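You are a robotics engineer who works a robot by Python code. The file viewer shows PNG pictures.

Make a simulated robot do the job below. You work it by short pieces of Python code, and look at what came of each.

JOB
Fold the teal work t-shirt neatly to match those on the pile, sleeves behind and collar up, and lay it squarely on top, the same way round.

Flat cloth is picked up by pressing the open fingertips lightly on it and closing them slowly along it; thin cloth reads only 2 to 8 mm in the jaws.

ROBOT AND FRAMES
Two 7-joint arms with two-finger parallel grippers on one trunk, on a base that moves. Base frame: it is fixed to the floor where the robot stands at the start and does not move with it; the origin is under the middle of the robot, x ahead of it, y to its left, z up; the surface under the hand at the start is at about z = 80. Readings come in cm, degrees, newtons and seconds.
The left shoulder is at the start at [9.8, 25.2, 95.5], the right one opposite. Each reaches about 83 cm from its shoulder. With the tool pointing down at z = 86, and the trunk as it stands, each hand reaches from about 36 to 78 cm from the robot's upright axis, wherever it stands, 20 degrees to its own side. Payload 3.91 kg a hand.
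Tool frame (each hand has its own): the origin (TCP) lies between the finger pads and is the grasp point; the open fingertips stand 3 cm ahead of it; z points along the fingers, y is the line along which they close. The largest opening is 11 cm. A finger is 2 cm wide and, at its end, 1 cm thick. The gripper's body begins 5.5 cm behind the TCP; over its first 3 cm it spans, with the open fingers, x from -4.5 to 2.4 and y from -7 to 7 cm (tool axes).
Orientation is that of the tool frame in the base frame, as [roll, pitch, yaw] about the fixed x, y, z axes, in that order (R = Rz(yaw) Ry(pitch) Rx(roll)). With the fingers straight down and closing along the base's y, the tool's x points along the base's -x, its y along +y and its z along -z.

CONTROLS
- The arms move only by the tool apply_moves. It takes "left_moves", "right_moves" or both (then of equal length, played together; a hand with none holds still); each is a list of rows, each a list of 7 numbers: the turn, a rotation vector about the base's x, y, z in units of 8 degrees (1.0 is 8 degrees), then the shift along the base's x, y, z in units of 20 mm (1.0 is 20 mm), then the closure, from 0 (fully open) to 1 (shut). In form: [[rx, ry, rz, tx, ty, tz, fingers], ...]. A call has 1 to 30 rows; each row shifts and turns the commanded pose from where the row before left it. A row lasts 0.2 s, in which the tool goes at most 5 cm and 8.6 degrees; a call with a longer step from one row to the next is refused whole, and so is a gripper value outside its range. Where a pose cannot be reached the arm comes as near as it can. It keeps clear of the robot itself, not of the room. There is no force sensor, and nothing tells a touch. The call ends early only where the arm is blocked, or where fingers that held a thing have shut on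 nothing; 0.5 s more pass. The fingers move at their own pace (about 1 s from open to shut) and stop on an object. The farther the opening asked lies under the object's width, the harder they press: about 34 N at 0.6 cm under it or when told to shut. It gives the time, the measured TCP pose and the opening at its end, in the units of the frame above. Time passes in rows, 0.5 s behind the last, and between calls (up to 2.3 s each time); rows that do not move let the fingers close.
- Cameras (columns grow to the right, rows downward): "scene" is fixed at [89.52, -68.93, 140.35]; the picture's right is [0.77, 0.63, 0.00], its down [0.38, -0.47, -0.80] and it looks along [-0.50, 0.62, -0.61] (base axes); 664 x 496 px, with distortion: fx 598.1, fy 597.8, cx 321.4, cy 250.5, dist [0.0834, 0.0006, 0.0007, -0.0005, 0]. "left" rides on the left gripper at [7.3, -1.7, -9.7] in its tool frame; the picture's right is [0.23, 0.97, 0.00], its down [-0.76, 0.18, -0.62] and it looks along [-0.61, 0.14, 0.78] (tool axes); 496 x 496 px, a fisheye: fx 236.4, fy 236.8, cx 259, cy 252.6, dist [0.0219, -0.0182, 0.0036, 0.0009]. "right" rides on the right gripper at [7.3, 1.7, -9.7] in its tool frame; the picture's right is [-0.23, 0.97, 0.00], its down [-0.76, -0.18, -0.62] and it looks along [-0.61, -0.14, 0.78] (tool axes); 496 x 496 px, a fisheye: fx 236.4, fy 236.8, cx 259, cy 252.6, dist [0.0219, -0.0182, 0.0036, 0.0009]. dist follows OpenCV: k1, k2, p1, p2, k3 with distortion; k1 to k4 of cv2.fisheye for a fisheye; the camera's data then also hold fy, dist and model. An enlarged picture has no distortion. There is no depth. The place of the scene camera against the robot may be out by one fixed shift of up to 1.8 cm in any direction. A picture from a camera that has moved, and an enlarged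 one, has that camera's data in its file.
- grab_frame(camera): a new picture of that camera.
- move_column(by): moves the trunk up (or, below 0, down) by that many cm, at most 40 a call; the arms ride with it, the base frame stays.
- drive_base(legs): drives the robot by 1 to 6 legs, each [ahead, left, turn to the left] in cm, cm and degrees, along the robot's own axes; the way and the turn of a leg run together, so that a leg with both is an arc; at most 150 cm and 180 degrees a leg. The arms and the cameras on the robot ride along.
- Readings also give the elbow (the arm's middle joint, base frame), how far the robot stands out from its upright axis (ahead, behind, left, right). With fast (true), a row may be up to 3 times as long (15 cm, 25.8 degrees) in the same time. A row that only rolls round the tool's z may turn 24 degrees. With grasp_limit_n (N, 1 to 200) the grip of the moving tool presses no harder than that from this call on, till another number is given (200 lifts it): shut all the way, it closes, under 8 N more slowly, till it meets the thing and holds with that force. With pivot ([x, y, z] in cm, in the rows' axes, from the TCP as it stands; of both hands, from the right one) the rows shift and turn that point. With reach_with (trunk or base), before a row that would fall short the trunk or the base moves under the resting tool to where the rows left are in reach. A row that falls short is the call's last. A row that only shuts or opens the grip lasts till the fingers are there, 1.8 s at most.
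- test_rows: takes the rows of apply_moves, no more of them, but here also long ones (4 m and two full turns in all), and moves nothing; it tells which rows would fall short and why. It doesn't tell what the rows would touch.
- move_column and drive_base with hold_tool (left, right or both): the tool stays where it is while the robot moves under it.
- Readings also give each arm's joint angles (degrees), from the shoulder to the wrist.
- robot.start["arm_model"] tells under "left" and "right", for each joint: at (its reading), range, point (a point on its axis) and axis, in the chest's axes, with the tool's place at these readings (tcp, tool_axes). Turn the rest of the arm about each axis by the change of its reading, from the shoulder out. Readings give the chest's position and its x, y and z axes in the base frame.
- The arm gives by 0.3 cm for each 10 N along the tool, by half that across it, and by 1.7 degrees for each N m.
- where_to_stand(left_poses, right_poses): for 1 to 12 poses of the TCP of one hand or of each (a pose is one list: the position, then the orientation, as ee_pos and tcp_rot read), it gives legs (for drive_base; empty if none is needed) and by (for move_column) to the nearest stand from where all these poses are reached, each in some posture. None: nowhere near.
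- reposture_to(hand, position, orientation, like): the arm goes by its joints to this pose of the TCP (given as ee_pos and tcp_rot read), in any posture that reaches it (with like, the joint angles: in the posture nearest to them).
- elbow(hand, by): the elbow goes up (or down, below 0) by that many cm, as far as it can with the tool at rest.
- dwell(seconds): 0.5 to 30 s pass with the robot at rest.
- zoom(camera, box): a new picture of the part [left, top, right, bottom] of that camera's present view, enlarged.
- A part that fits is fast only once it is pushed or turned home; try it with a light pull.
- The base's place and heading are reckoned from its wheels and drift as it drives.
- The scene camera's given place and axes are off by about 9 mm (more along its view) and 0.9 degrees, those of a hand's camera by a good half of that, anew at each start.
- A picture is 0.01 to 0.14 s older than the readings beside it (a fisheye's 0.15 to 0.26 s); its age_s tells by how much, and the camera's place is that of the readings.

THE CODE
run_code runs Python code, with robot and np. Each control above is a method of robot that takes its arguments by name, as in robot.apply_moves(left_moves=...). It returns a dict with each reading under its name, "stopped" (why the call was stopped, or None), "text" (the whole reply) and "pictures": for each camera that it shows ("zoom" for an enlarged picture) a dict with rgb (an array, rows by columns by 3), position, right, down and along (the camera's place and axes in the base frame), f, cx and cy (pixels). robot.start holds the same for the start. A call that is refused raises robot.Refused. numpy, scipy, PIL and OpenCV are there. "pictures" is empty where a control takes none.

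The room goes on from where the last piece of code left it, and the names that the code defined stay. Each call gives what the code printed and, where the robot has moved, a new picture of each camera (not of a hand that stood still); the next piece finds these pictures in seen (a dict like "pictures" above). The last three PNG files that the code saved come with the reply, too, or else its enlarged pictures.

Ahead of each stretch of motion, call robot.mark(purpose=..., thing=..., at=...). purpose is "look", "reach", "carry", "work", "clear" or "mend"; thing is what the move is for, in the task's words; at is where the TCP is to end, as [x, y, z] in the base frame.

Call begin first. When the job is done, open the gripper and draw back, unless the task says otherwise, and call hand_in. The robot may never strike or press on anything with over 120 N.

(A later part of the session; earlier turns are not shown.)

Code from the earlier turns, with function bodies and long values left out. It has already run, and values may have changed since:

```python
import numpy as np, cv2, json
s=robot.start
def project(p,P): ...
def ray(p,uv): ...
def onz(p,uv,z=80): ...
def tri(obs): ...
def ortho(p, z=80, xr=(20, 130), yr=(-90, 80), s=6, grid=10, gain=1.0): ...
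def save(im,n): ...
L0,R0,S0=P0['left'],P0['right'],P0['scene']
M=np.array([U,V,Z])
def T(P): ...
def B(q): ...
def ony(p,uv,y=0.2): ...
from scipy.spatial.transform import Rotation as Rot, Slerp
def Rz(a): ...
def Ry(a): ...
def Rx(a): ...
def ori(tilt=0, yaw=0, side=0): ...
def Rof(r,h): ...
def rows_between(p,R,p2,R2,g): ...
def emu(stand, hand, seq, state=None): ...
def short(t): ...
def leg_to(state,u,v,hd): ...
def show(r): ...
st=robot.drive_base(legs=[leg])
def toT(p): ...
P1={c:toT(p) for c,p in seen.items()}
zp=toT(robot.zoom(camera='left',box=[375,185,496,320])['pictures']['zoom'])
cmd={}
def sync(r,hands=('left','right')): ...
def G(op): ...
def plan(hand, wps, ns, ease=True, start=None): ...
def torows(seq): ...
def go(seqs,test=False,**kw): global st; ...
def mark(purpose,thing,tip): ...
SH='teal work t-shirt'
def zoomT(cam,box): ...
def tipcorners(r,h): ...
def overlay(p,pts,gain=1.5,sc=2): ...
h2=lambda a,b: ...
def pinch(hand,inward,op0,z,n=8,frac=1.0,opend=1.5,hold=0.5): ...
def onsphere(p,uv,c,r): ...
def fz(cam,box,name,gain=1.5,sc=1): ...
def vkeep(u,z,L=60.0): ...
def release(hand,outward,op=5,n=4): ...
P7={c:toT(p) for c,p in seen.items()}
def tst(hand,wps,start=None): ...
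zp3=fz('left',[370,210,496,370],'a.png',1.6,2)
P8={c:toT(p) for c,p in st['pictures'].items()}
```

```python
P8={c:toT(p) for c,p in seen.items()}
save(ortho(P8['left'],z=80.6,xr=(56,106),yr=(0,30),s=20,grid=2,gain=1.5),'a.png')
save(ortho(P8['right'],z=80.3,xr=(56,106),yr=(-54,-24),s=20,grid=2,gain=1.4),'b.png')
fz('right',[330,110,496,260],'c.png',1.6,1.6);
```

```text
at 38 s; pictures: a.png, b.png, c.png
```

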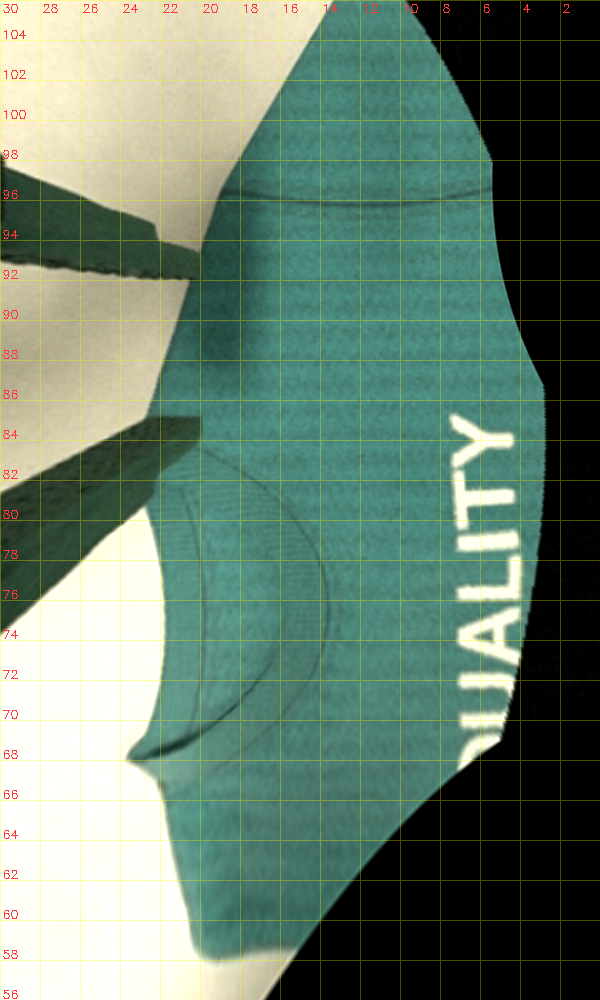

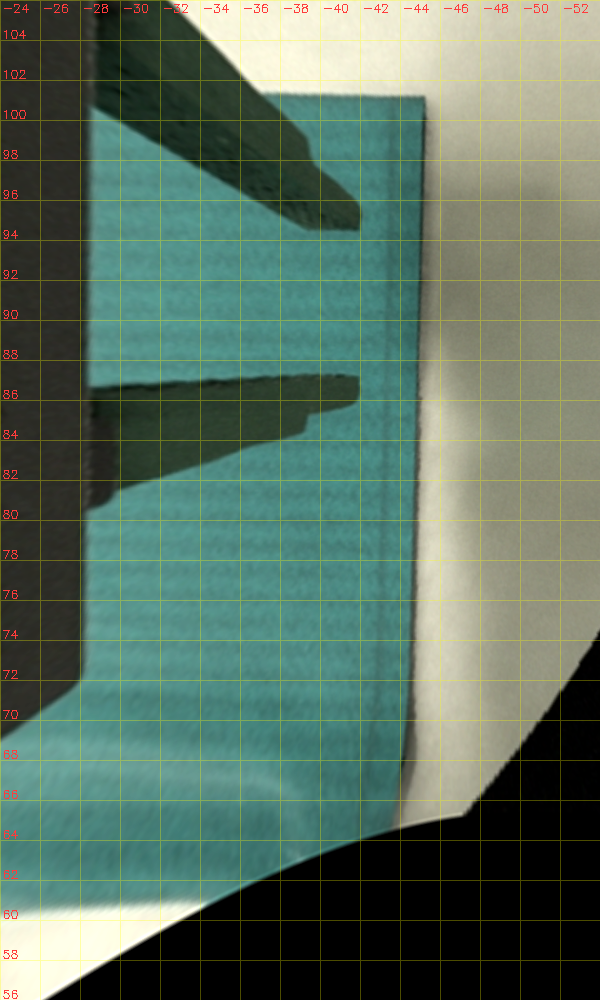

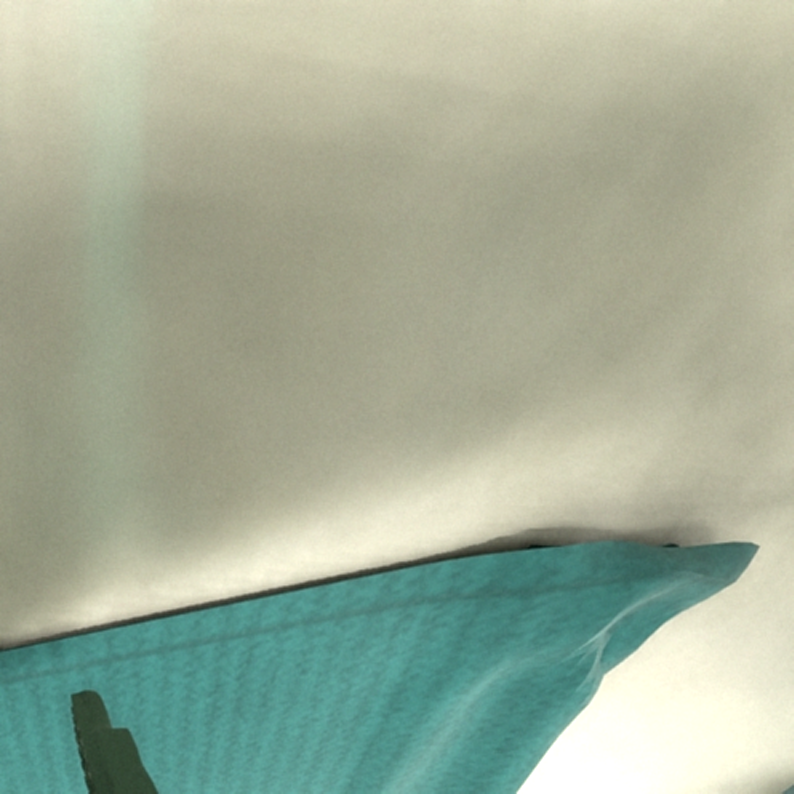

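```python
go({'left':plan('left',[((89.15,18.8,82),ori(0,90),G(5)),((89.15,18.8,80.05),ori(0,90),G(5))],[2,4]),
    'right':plan('right',[((89.7,-43.3,81.7),ori(0,90),G(5)),((89.7,-43.3,79.7),ori(0,90),G(5))],[2,4])})
```

```text
left_moves 6 max step cm 1.78 deg 0.0
right_moves 6 max step cm 1.96 deg 0.0
stopped None t 39.6
left tip [89.21 18.82 80.46] z [ 0. -0. -1.] y [-1. -0. -0.] open 5.02 elbow [ 65.54  38.34 100.02] [136.5, 20.4, -92.2, 66.0, 96.9, -93.7, 135.1]
right tip [ 89.74 -43.3   79.93] z [ 0. -0. -1.] y [-1. -0. -0.] open 4.99 elbow [ 59.12 -41.37 105.31] [-25.2, 138.6, 42.4, 52.9, 123.5, -80.4, -88.9]
base [24.34  4.05] 0.7 out [71.0, 32.0, 41.0, 58.0] chest [32.38  3.95 96.71]
left resid [0.06 0.02 0.41] [-0.1 -0.1  0.2]
right resid [ 0.04 -0.    0.23] [-0.1 -0.1  0. ]
at 40 s; pictures: scene, right, left
```

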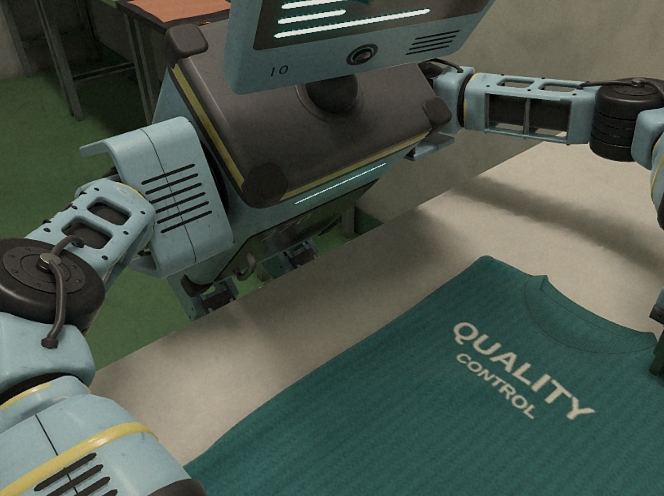

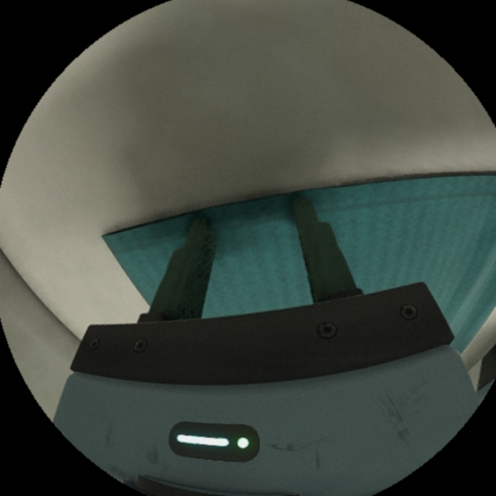

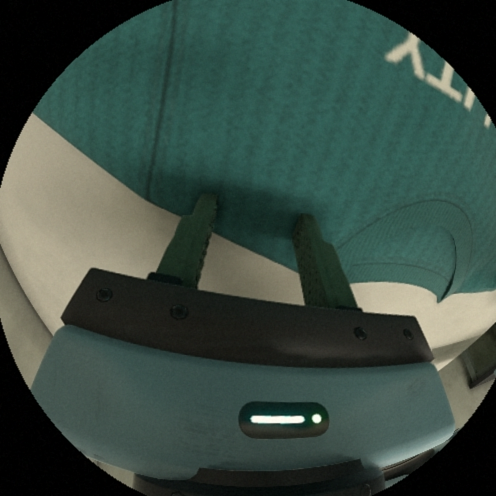

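```python
mark('work',SH,(86.9,18.8,80.3))
go({'left':pinch('left',(-1,0,0),5,80.2),'right':pinch('right',(-1,0,0),5,79.7)})
fz('right',[170,130,330,290],'a.png',1.7,1.5);fz('left',[180,150,340,310],'b.png',1.7);
```

```text
left_moves 11 max step cm 0.5 deg 0.0
right_moves 11 max step cm 0.5 deg 0.0
stopped None t 42.0
left tip [87.07 18.83 80.48] z [ 0.01 -0.   -1.  ] y [-1.   -0.01 -0.01] open 0.46 elbow [ 64.77  40.24 100.5 ] [137.0, 23.7, -92.9, 73.9, 97.5, -92.6, 139.6]
right tip [ 87.56 -43.18  79.93] z [ 0.01  0.   -1.  ] y [-1.   -0.   -0.01] open 0.55 elbow [ 56.97 -43.32 106.42] [-21.2, 134.4, 40.9, 62.2, 121.2, -78.5, -85.2]
base [24.34  4.05] 0.7 out [69.0, 32.0, 43.0, 58.0] chest [32.33  3.97 96.95]
left resid [0.17 0.03 0.28] [-0.2 -0.3  0.3]
right resid [0.11 0.12 0.23] [ 0.1 -0.3  0.2]
at 42 s; pictures: scene, right, left, a.png, b.png
```

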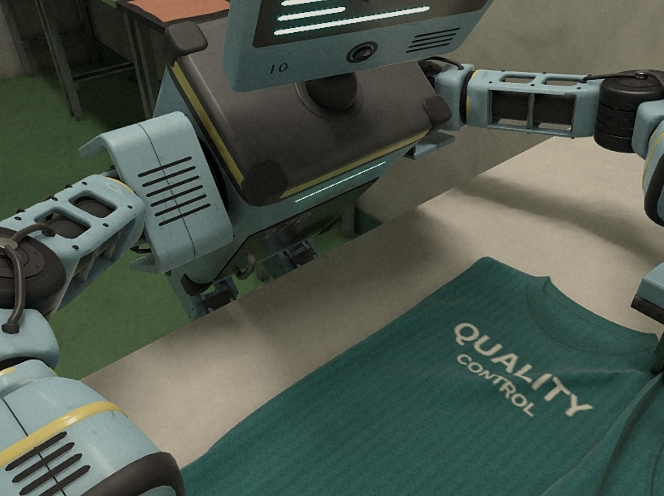

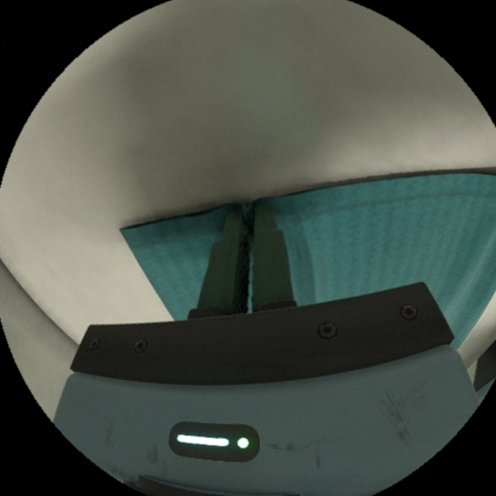

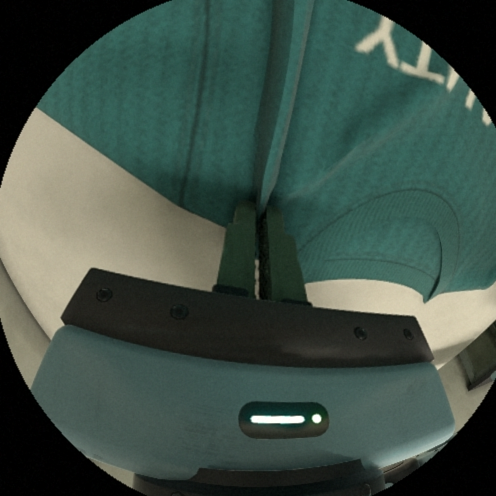

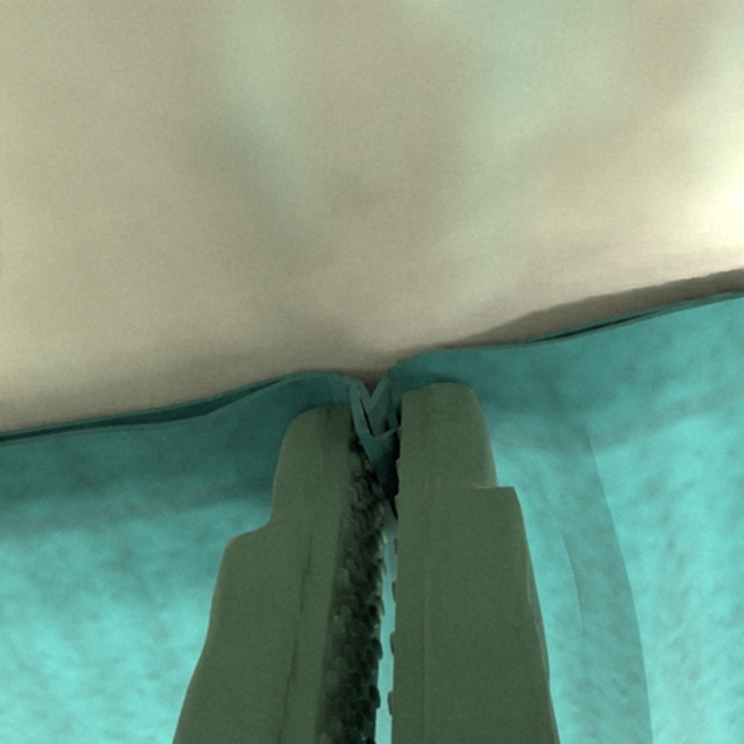

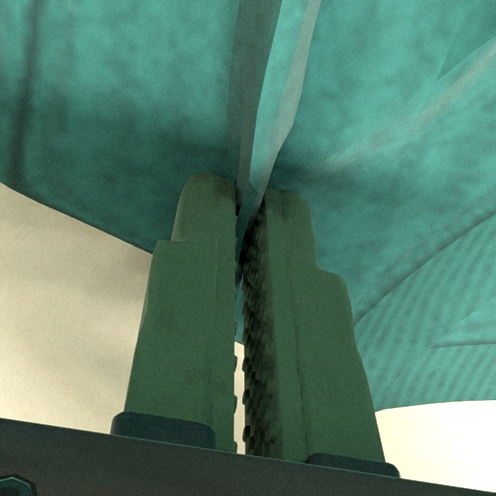

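```python
vL,vR=19.0,-43.5
path=[(84.5,85.5,0,4),(77.5,94,-2,6),(68.5,101.3,-8,6),(61,105.3,-13,6)]
mark('work',SH,(61,vL,105.3))
go({'left':plan('left',[((u,vL,z),ori(0,90,sd),1) for u,z,sd,n in path],[p[3] for p in path]),
    'right':plan('right',[((u+.7,vR,z-.4),ori(0,90),1) for u,z,sd,n in path],[p[3] for p in path])})
```

```text
left_moves 22 max step cm 2.24 deg 1.1
right_moves 22 max step cm 2.25 deg 0.0
stopped None t 46.9
left tip [ 61.08  19.05 105.19] z [ 0.   -0.22 -0.97] y [-1. -0. -0.] open 0.32 elbow [ 54.6   49.96 111.19] [162.7, 42.7, -72.0, 109.8, 134.2, -103.4, 171.6]
right tip [ 61.76 -43.46 104.9 ] z [-0.  0. -1.] y [-1. -0. -0.] open 0.55 elbow [ 32.74 -46.68 116.99] [51.5, 129.4, 7.5, 96.1, 132.3, -105.0, -79.5]
base [24.34  4.06] 0.7 out [43.0, 32.0, 53.0, 58.0] chest [32.47  3.97 96.73]
left resid [ 0.08  0.05 -0.11] [ 0.  -0.   0.1]
right resid [0.06 0.04 0.  ] [0.1 0.  0.1]
at 47 s; pictures: scene, right, left
```

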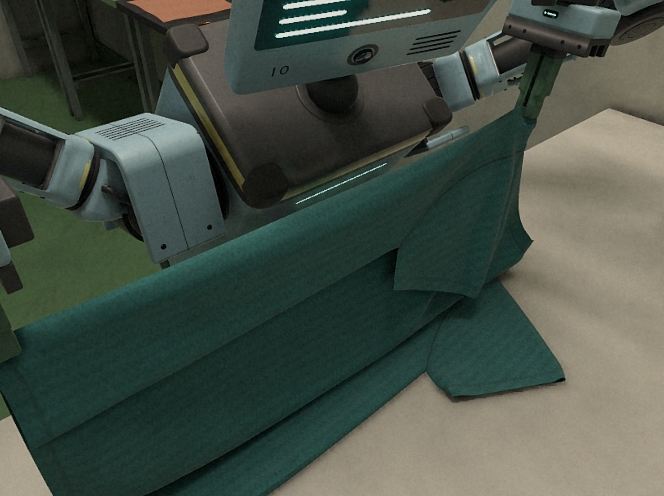

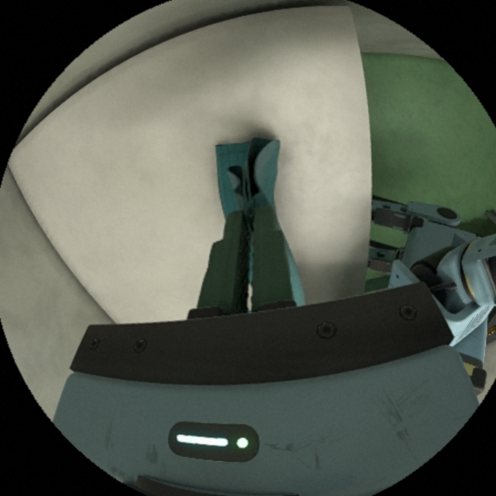

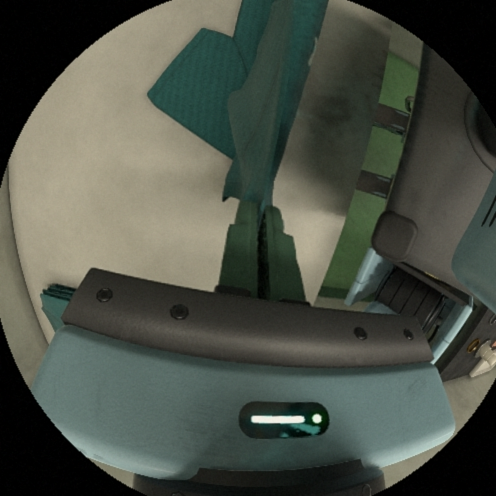

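```python
P9={c:toT(p) for c,p in seen.items()}
print('first sleeve tip',onz(P9['left'],[(148,95),(205,28),(222,31)],80.4),onz(P9['scene'],[(565,380),(452,400),(428,373),(272,493)],80.4))
print('hem flap',onz(P9['right'],[(217,145),(280,140)],80.3))
fz('scene',[380,90,620,410],'a.png',2.0,1.5);fz('left',[190,100,330,260],'b.png',1.8,1.5);fz('right',[195,115,305,225],'c.png',1.8,1.5);
```

```text
first sleeve tip [[80.61  8.82 80.4 ]
 [73.97 -4.18 80.4 ]
 [71.08 -3.91 80.4 ]] [[ 80.84   9.15  80.4 ]
 [ 74.47  -4.65  80.4 ]
 [ 69.65  -3.88  80.4 ]
 [ 71.14 -29.13  80.4 ]]
hem flap [[ 68.19 -44.28  80.3 ]
 [ 58.46 -42.75  80.3 ]]
at 48 s; pictures: a.png, b.png, c.png
```

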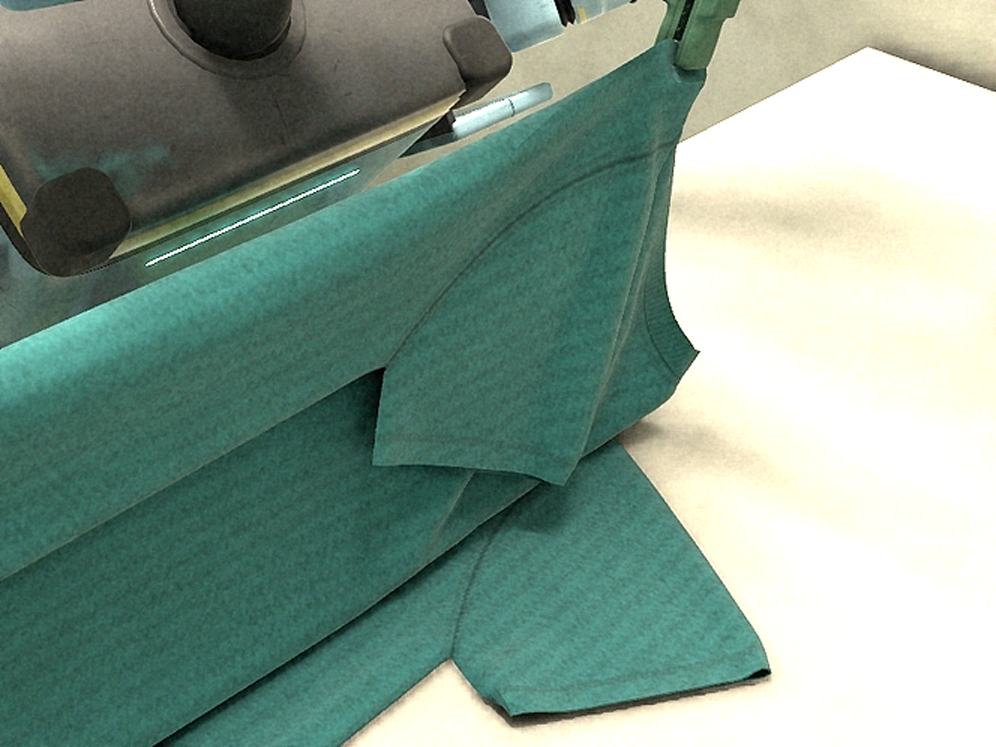

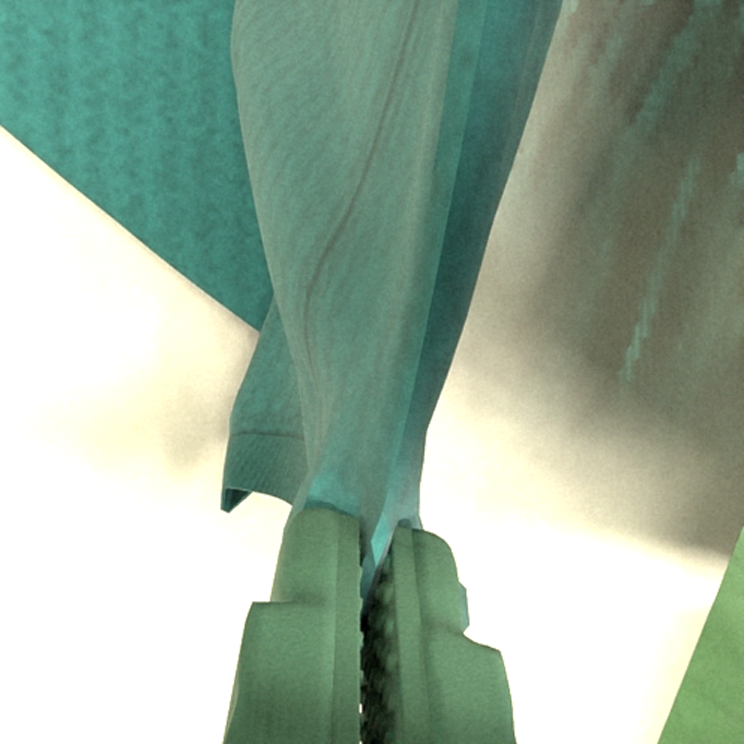

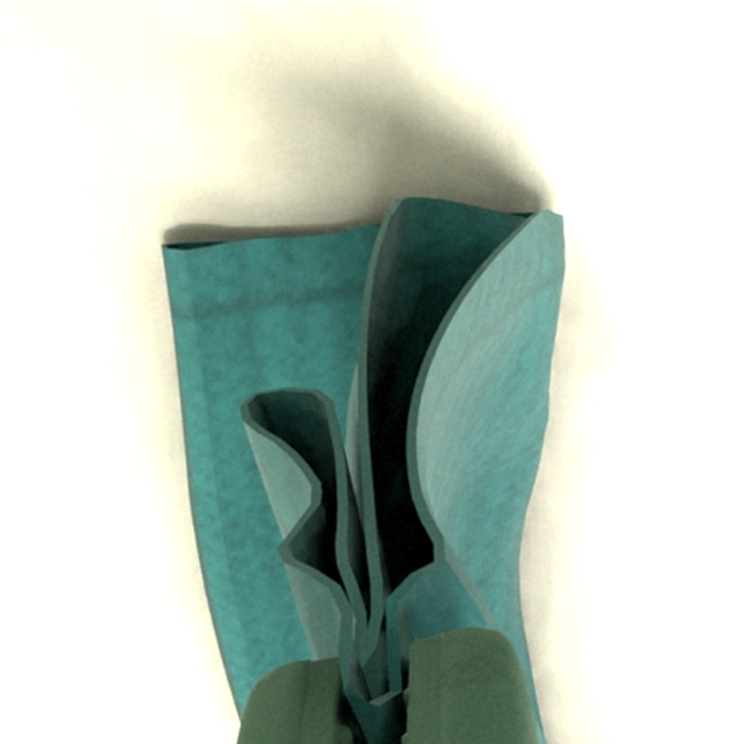

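```python
path=[(62,102.6,-11,0,3),(67,98.6,-7,-2,4),(72,93.3,-3,-8,5),(75,89.2,0,-14,4),(77.3,87.9,0,-16,3)]
mark('work',SH,(84.3,vL,82))
r=go({'left':plan('left',[((u,vL,z),ori(t*.6,90,sd),1) for u,z,sd,t,n in path],[p[4] for p in path]),
    'right':plan('right',[((u+.7,vR,z-.4),ori(t,90),1) for u,z,sd,t,n in path],[p[4] for p in path])})
if r: fz('right',[150,90,370,260],'c.png',1.8,1.5);
```

```text
left_moves 19 max step cm 1.99 deg 1.31
right_moves 19 max step cm 2.0 deg 1.68
stopped None t 52.2
left tip [77.41 19.   87.81] z [-0.16 -0.01 -0.99] y [-0.99 -0.    0.16] open 0.32 elbow [ 62.39  43.37 105.01] [146.7, 29.5, -92.7, 87.6, 114.1, -101.7, 149.3]
right tip [ 78.08 -43.52  87.42] z [-0.27 -0.   -0.96] y [-0.96 -0.    0.27] open 0.55 elbow [ 53.37 -43.15 112.01] [-4.0, 136.0, 25.5, 69.6, 131.0, -95.6, -86.6]
base [24.34  4.05] 0.7 out [64.0, 32.0, 46.0, 58.0] chest [32.47  3.96 96.69]
left resid [ 0.11  0.   -0.09] [-0.3 -0.2  0.1]
right resid [ 0.08 -0.02 -0.08] [ 0.  -0.3  0.1]
at 52 s; pictures: scene, right, left, c.png
```

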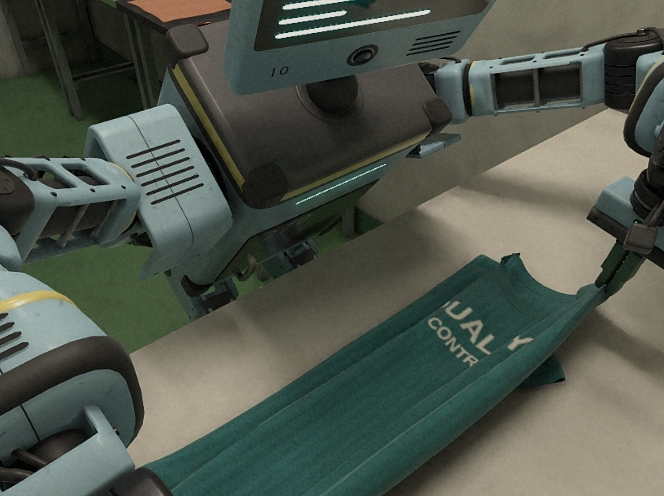

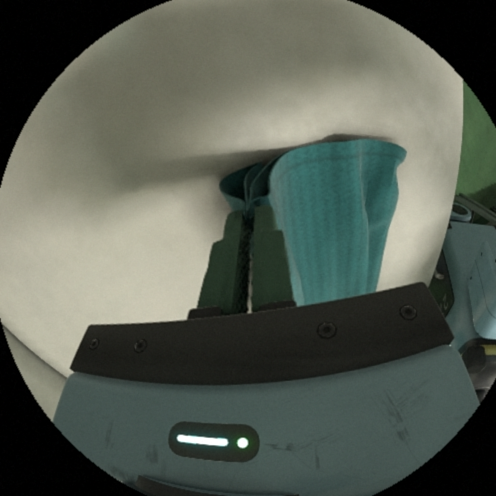

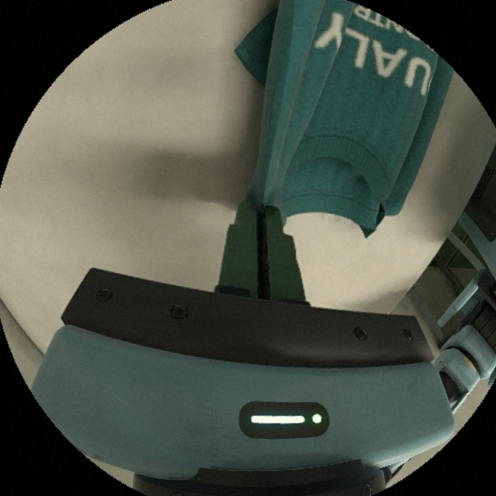

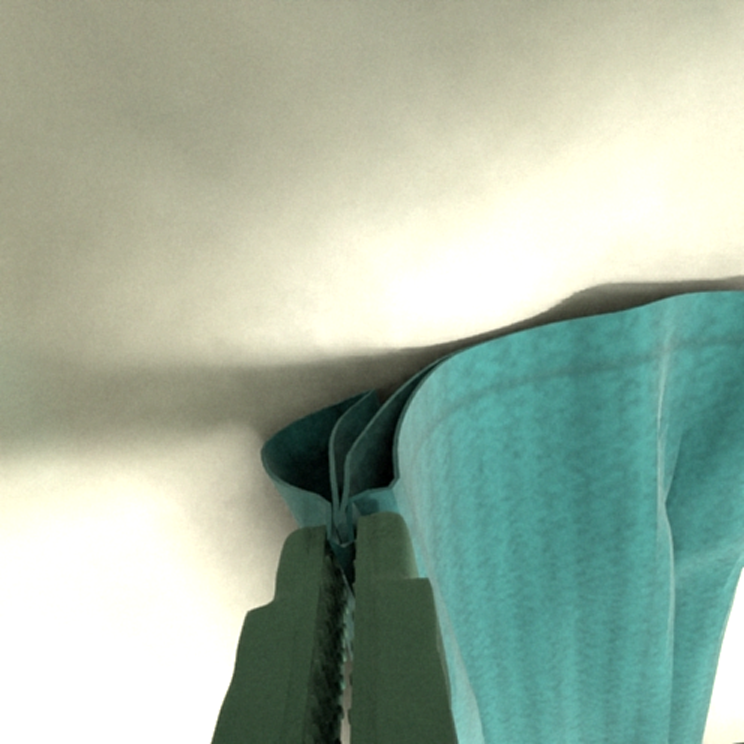

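```python
path=[(81.3,86.2,-16,4),(83.8,83.8,-15,3),(84.8,82.0,-13,3)]
r=go({'left':plan('left',[((u,vL,z),ori(t*.8,90),1) for u,z,t,n in path],[p[3] for p in path]),
    'right':plan('right',[((u+.7,vR,z-.5),ori(t,90),1) for u,z,t,n in path],[p[3] for p in path])})
if r: fz('right',[170,100,470,300],'c.png',1.8,1.5);fz('scene',[400,230,664,430],'b.png',1.8,1.5)
```

```text
left_moves 10 max step cm 1.53 deg 1.0
right_moves 10 max step cm 1.52 deg 0.83
stopped None t 55.2
left tip [84.91 19.   81.92] z [-0.18 -0.   -0.98] y [-0.98 -0.    0.18] open 0.32 elbow [ 65.12  38.68 101.4 ] [139.2, 20.9, -95.2, 66.9, 107.6, -100.2, 136.0]
right tip [ 85.52 -43.48  81.44] z [-0.22 -0.   -0.97] y [-0.97 -0.    0.22] open 0.55 elbow [ 59.93 -40.06 105.9 ] [-24.6, 141.7, 38.0, 48.8, 128.1, -93.8, -91.9]
base [24.34  4.05] 0.7 out [71.0, 32.0, 42.0, 58.0] chest [32.45  3.95 96.76]
left resid [ 0.11  0.   -0.08] [-0.2  0.1  0.1]
right resid [ 0.02  0.02 -0.06] [-0.1 -0.   0.1]
at 55 s; pictures: scene, right, left, c.png, b.png
```

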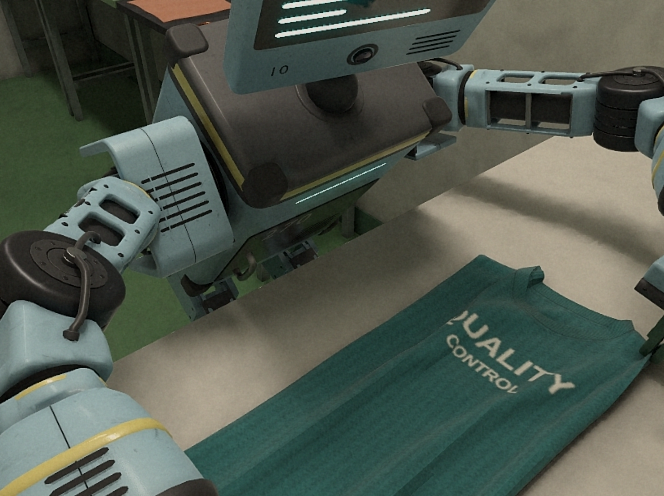

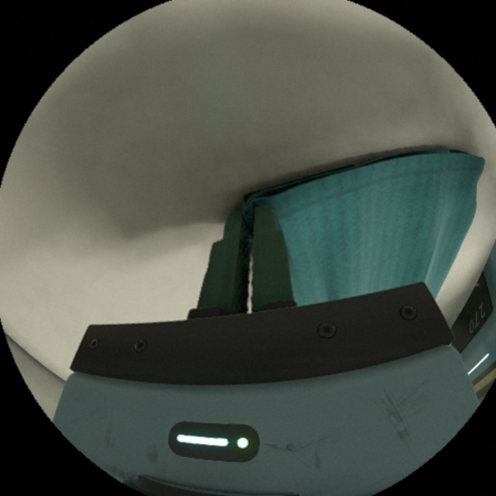

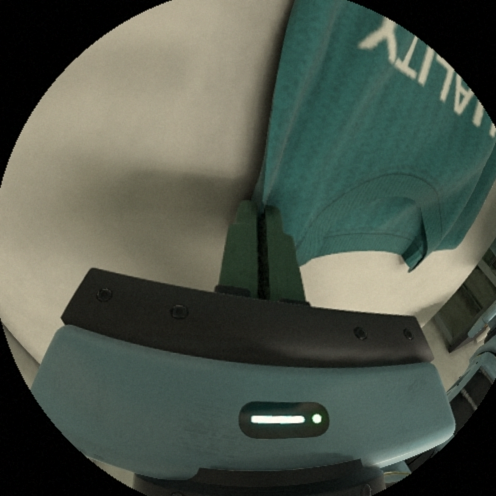

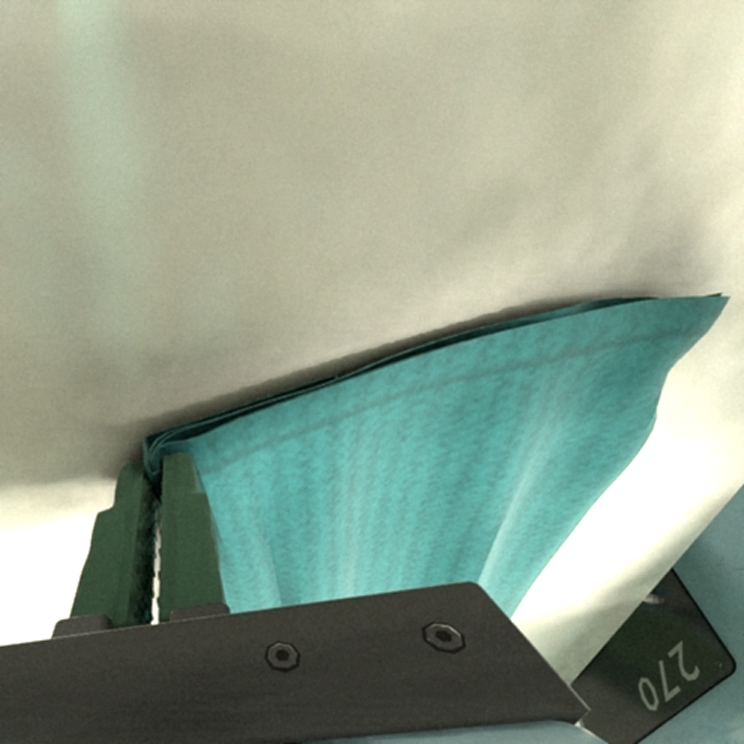

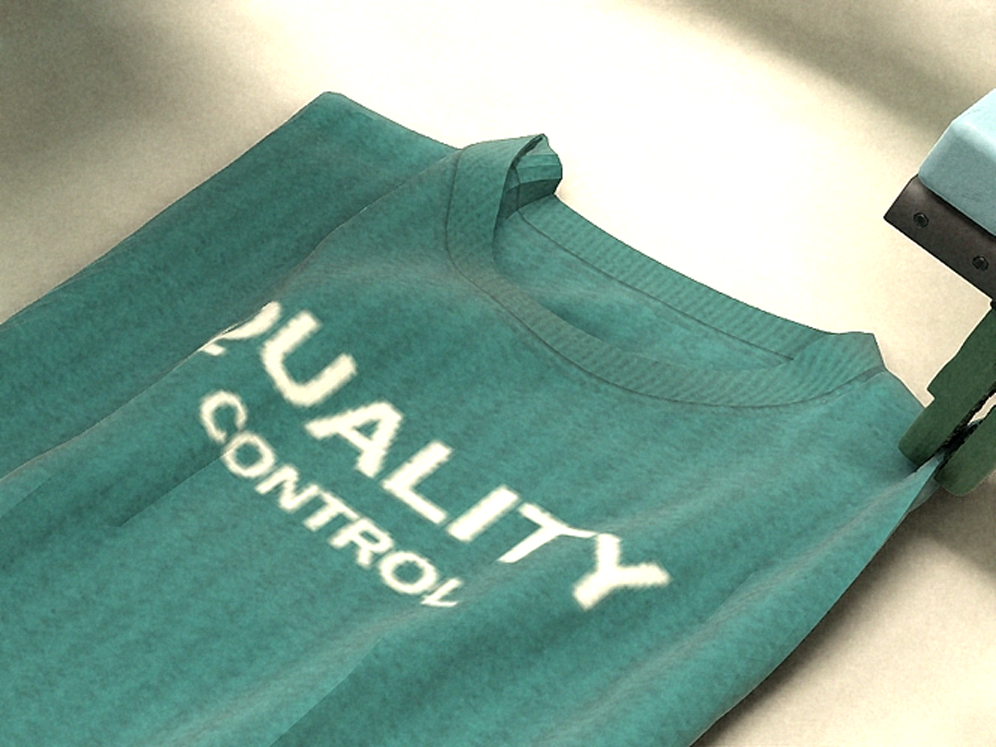

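```python
from scipy.optimize import least_squares
S0T=toT(S0)
obs=[((71.5,24.8,80.6),(578.5,287.3)),((58.2,19.03,80.5),(476.3,259.3)),((54.7,-4.0,80.4),(348.3,310.8)),((55.1,-45.2,80.4),(47.4,492.8)),((42.3,82.6,80),(609.3,107.8)),
     ((88.9,7.45,80.6),(632,432))]
def adj(p,x):
    q=dict(p); Rm=Rot.from_rotvec(x[:3],degrees=True).as_matrix()
    for k in('right','down','along'): q[k]=Rm@p[k]
    q['position']=p['position']+x[3:]; return q
def res(x):
    q=adj(S0T,x); r=[(project(q,np.array(P))[0]-uv) for P,uv in obs]
    return np.r_[np.concatenate(r)/1.5,x[:3]/0.9,x[3:]/1.0]
sol=least_squares(res,np.zeros(6)); XS=sol.x; print(XS,(sol.fun[:-6]*1.5).round(1))
def SC(p): return adj(p,XS)
P10={c:toT(p) for c,p in seen.items()}
save(ortho(SC(P10['scene']),z=81,xr=(52,96),yr=(-46,30),s=14,grid=5,gain=1.7),'a.png')
save(ortho(SC(P7['scene']),z=81,xr=(52,96),yr=(-46,30),s=14,grid=5,gain=1.7),'b.png')
save(ortho(P10['left'],z=81,xr=(52,96),yr=(-10,30),s=14,grid=5,gain=1.7),'c.png')
print(onz(P10['right'],[(484,158),(243,197)],80.7))
```

```text
[-0.77  0.03 -1.31 -2.72  2.15 -1.96] [-1.2 -1.6  0.4 -1.5  0.5  0.9  0.6  0.3  1.4  2.3 -1.  -0. ]
[[ 59.19 -43.16  80.7 ]
 [ 85.95 -44.91  80.7 ]]
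at 55 s; pictures: a.png, b.png, c.png
```

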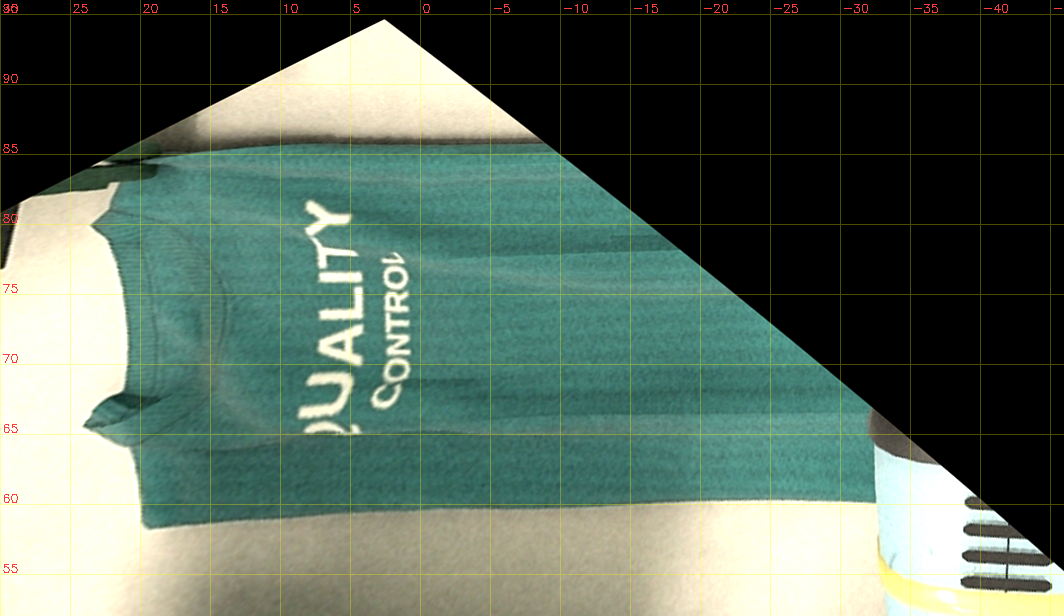

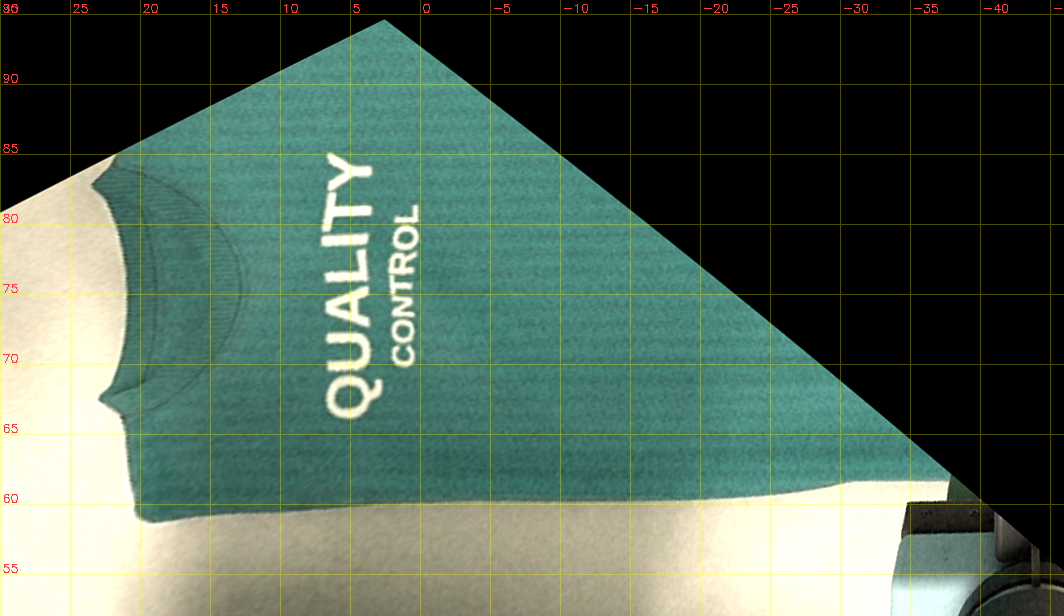

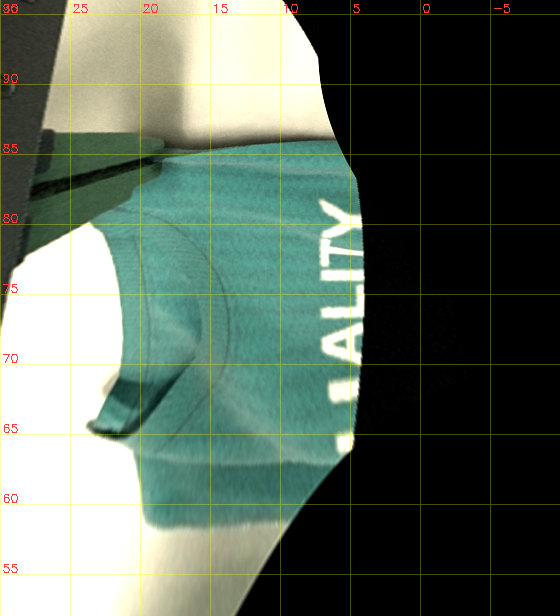

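```python
r=go({'left':plan('left',[((86.6,vL,81.8),ori(-10,90),1)],[4]),
    'right':plan('right',[((86.9,vR,81.3),ori(-11,90),1)],[4])})
if r: fz('scene',[400,230,664,430],'b.png',1.8,1.5)
```

```text
left_moves 4 max step cm 0.61 deg 0.14
right_moves 4 max step cm 0.44 deg 0.68
stopped None t 56.3
left tip [86.7  19.06 81.72] z [-0.17 -0.   -0.99] y [-0.99 -0.    0.17] open 0.32 elbow [ 65.58  37.23 101.2 ] [138.6, 18.4, -95.2, 61.0, 106.3, -100.4, 132.5]
right tip [ 86.99 -43.44  81.31] z [-0.19 -0.   -0.98] y [-0.98 -0.    0.19] open 0.55 elbow [ 60.67 -39.27 105.3 ] [-26.6, 143.2, 39.0, 44.7, 128.5, -93.1, -93.4]
base [24.34  4.05] 0.7 out [72.0, 32.0, 40.0, 58.0] chest [32.44  3.96 96.77]
left resid [ 0.1   0.06 -0.08] [-0.2 -0.2  0.1]
right resid [0.09 0.06 0.01] [0.  0.  0.1]
at 56 s; pictures: scene, right, left, b.png
```

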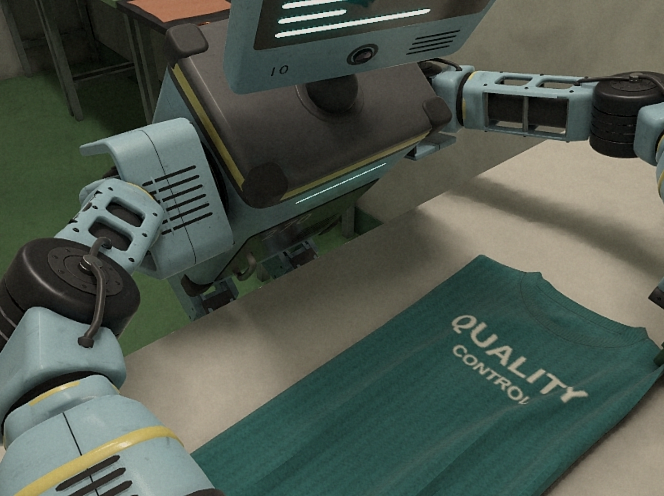

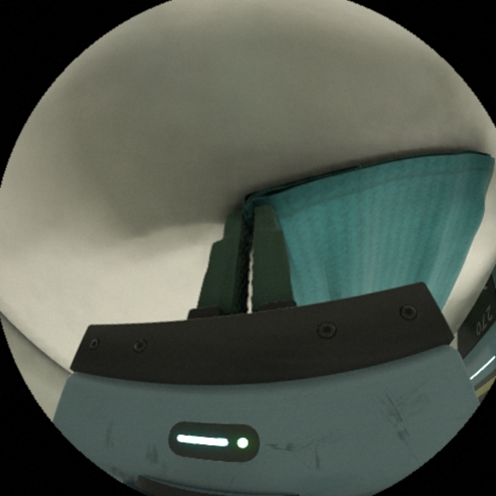

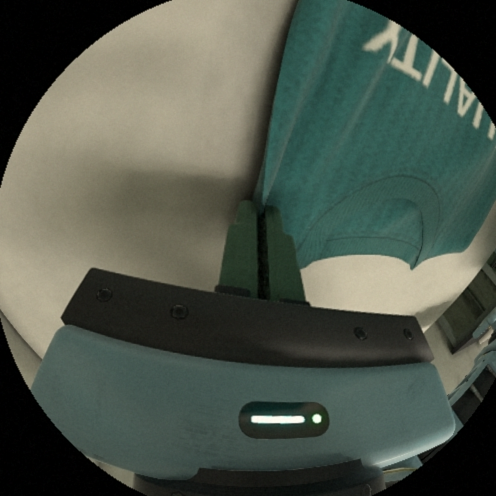

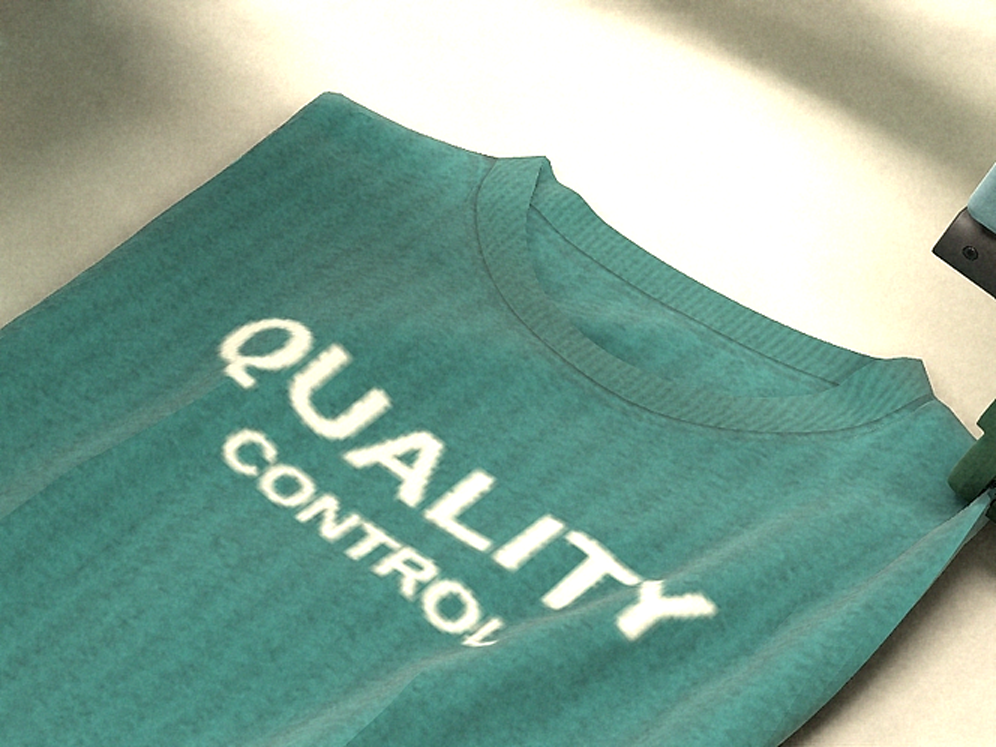

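```python
AM=s['arm_model']
def fk(hand,q,cp,cR):
    m=AM[hand]; Rc=np.eye(3); tc=np.zeros(3); pts=[]
    for i in range(7):
        p=np.array(m['point'][i]); a=np.array(m['axis'][i]); a=a/np.linalg.norm(a)
        pts.append(Rc@p+tc)
        Ri=Rot.from_rotvec(a*(q[i]-m['at'][i]),degrees=True).as_matrix()
        tc=tc+Rc@(p-Ri@p); Rc=Rc@Ri
    tcp=Rc@np.array(m['tcp'])+tc; R=Rc@np.array(m['tool_axes']).T
    R=cR@R; return cp+cR@tcp+3*R[:,2],R,cp+np.array(pts)@cR.T
def chest(r): return T(r['chest position']),M@np.array(r['chest axes']).T
for h in('left','right'):
    tip,R,pts=fk(h,st[h+'_joint angles'],*chest(st)); print(h,tip,R[:,2],pts[3],T(st[h+'_elbow']))
def ik(hand,tip,R,q0,ch,w=0.02,elb=None,we=0.1):
    rg=np.array(AM[hand]['range']); q0=np.clip(np.array(q0,float),rg[:,0]+.5,rg[:,1]-.5)
    def f(q):
        t,Rr,pts=fk(hand,q,*ch)
        r=[t-tip,Rot.from_matrix(Rr@R.T).as_rotvec(degrees=True)*.5,w*(q-q0)*.1]
        if elb is not None: r.append(we*(pts[3]-elb))
        return np.concatenate(r)
    so=least_squares(f,q0,bounds=(rg[:,0],rg[:,1])); return so.x,np.linalg.norm(so.fun[:6])
ch=chest(st)
qB,e=ik('right',np.array([66,-36,92.]),ori(15,120),[60,115,-20,125,110,-75,-90],ch); print(qB,e,fk('right',qB,*ch)[2][[3,5]])
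qA,e=ik('right',np.array([84,-11,88.]),ori(0,180),[140,25,-92,70,100,-97,-130],ch); print(qA,e,fk('right',qA,*ch)[2][[3,5]])
for t in np.linspace(0,1,11):
    tip,R,pts=fk('right',qB+(qA-qB)*t,*ch); print(round(t,1),tip,R[:,2],'elb',pts[3],'wr',pts[5])
# wall
print('wall floor',onz(P9['right'],[(366,54),(400,55),(440,58)],0),onz(P1['right'],[(161,10),(166,50)],0))
print('table end',onz(P9['right'],[(349,7),(200,26),(60,105),(12,152)],80))
```

```text
left [86.71 19.09 81.67] [-0.17 -0.   -0.99] [ 65.59  37.29 101.16] [ 65.58  37.23 101.2 ]
right [ 86.98 -43.4   81.31] [-0.19 -0.   -0.98] [ 60.72 -39.27 105.27] [ 60.67 -39.27 105.3 ]
[ 54.89 122.05   0.1  125.48 117.83 -73.72 -88.29] 0.0004448576794524392 [[ 32.53 -49.44 113.32]
 [ 60.3  -35.99 113.24]]
[ 144.22   28.08  -89.79   80.62  102.85  -99.89 -125.54] 0.0002130117532292924 [[ 64.09 -33.82 104.07]
 [ 83.99 -11.   110.  ]]
0.0 [ 66. -36.  92.] [ 0.26 -0.   -0.97] elb [ 32.53 -49.44 113.32] wr [ 60.3  -35.99 113.24]
0.1 [ 66.94 -38.4   90.84] [ 0.28  0.13 -0.95] elb [ 32.08 -52.13 107.99] wr [ 60.68 -41.17 111.74]
0.2 [ 68.43 -39.19  88.79] [ 0.29  0.25 -0.92] elb [ 33.33 -53.83 102.71] wr [ 62.11 -44.73 109.12]
0.3 [ 70.56 -38.22  86.48] [ 0.26  0.37 -0.89] elb [ 36.14 -54.48  98.03] wr [ 64.76 -46.27 106.11]
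0.4 [ 73.13 -35.61  84.49] [ 0.21  0.46 -0.86] elb [ 40.22 -54.09  94.45] wr [ 68.48 -45.63 103.51]
0.5 [ 75.82 -31.71  83.18] [ 0.14  0.51 -0.85] elb [ 45.13 -52.68  92.33] wr [ 72.77 -42.86 101.89]
0.6 [ 78.27 -27.02  82.7 ] [ 0.06  0.51 -0.86] elb [ 50.34 -50.32  91.85] wr [ 77.01 -38.24 101.57]
0.7 [ 80.26 -22.13  83.  ] [-0.02  0.46 -0.89] elb [ 55.3  -47.12  93.03] wr [ 80.58 -32.21 102.54]
0.8 [ 81.78 -17.58  83.98] [-0.06  0.35 -0.93] elb [ 59.5  -43.21  95.7 ] wr [ 83.02 -25.3  104.53]
0.9 [ 82.96 -13.8   85.6 ] [-0.05  0.19 -0.98] elb [ 62.53 -38.73  99.52] wr [ 84.14 -18.07 107.14]
1.0 [ 84. -11.  88.] [ 0. -0. -1.] elb [ 64.09 -33.82 104.07] wr [ 83.99 -11.   110.  ]
wall floor [[  5.37 -63.8   -0.  ]
 [-14.1  -64.12   0.  ]
 [-41.44 -65.42   0.  ]] [[ -5.47 -62.7    0.  ]
 [ 17.68 -65.82   0.  ]]
table end [[ 43.65 -63.16  80.  ]
 [ 65.6  -63.67  80.  ]
 [ 94.28 -63.23  80.  ]
 [115.11 -62.96  80.  ]]
at 56 s; pictures: none, as the robot has not moved
```

```python
a=plan('left',[((88.0,vL,82.0),ori(-6,90),G(3.6))],[3],ease=False)
b=plan('right',[((88.3,vR,81.6),ori(-6,90),G(3.6))],[3],ease=False)
a+=plan('left',[((87.5,vL,87),ori(-2,82),G(4)),((78,12,93),ori(0,45),G(6)),((68,3,94),ori(0,0),G(7))],[4,7,7],start=a[-1])[1:]
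b+=plan('right',[((87.5,vR,86.6),ori(-2,92),G(4)),((78,-39,94),ori(8,105),G(6)),((67,-35,97),ori(18,120),G(7))],[4,7,7],start=b[-1])[1:]
mark('clear',SH,(68,3,94))
go({'left':a,'right':b})
```

```text
left_moves 21 max step cm 2.63 deg 7.23
right_moves 21 max step cm 2.49 deg 2.89
stopped None t 61.2
left tip [68.15  3.   93.96] z [-0.  0. -1.] y [-0.  1.  0.] open 6.93 elbow [ 64.26  32.72 108.39] [149.8, 10.4, -79.3, 94.6, 113.0, -102.1, 88.0]
right tip [ 67.09 -35.02  96.94] z [ 0.31 -0.   -0.95] y [-0.82 -0.5  -0.27] open 7.02 elbow [ 38.05 -52.74 105.99] [32.6, 105.3, 40.5, 120.9, 110.2, -96.5, -79.1]
base [24.34  4.05] 0.7 out [50.0, 32.0, 34.0, 64.0] chest [32.42  3.93 96.82]
left resid [ 0.15  0.   -0.04] [0.1 0.  0.1]
right resid [ 0.09 -0.02 -0.06] [-0.15  0.05  0.01]
at 61 s; pictures: scene, right, left
```

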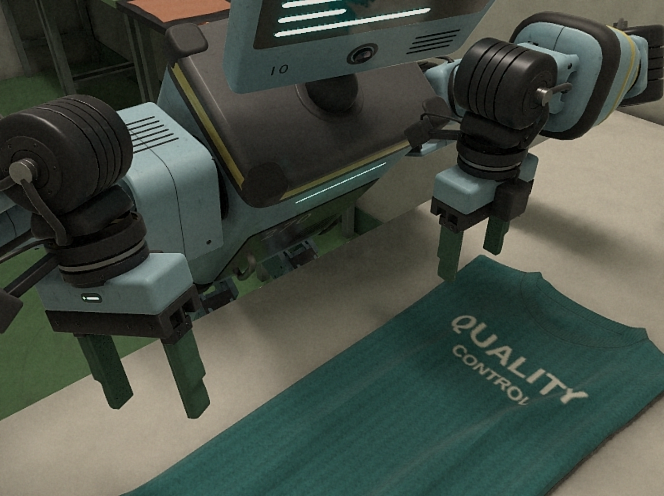

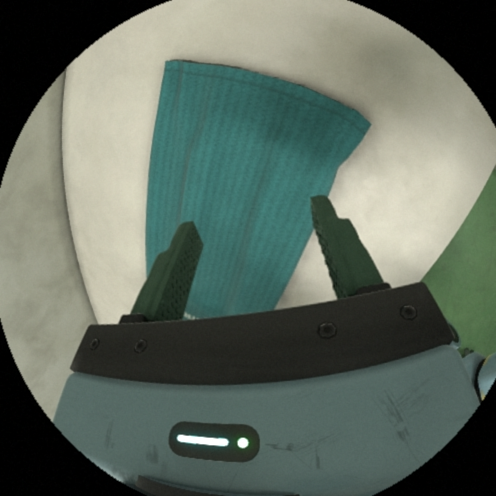

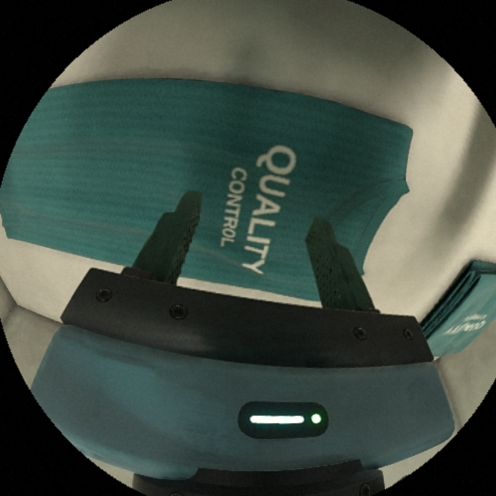

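```python
P11={c:toT(p) for c,p in seen.items()}
save(ortho(P11['left'],z=81,xr=(52,96),yr=(-50,30),s=13,grid=5,gain=1.6),'a.png')
save(ortho(P11['right'],z=81,xr=(52,96),yr=(-50,30),s=13,grid=5,gain=1.4),'b.png')
save(ortho(SC(P11['scene']),z=81.3,xr=(52,96),yr=(-50,30),s=13,grid=5,gain=1.7),'c.png')
```

```text
at 61 s; pictures: a.png, b.png, c.png
```

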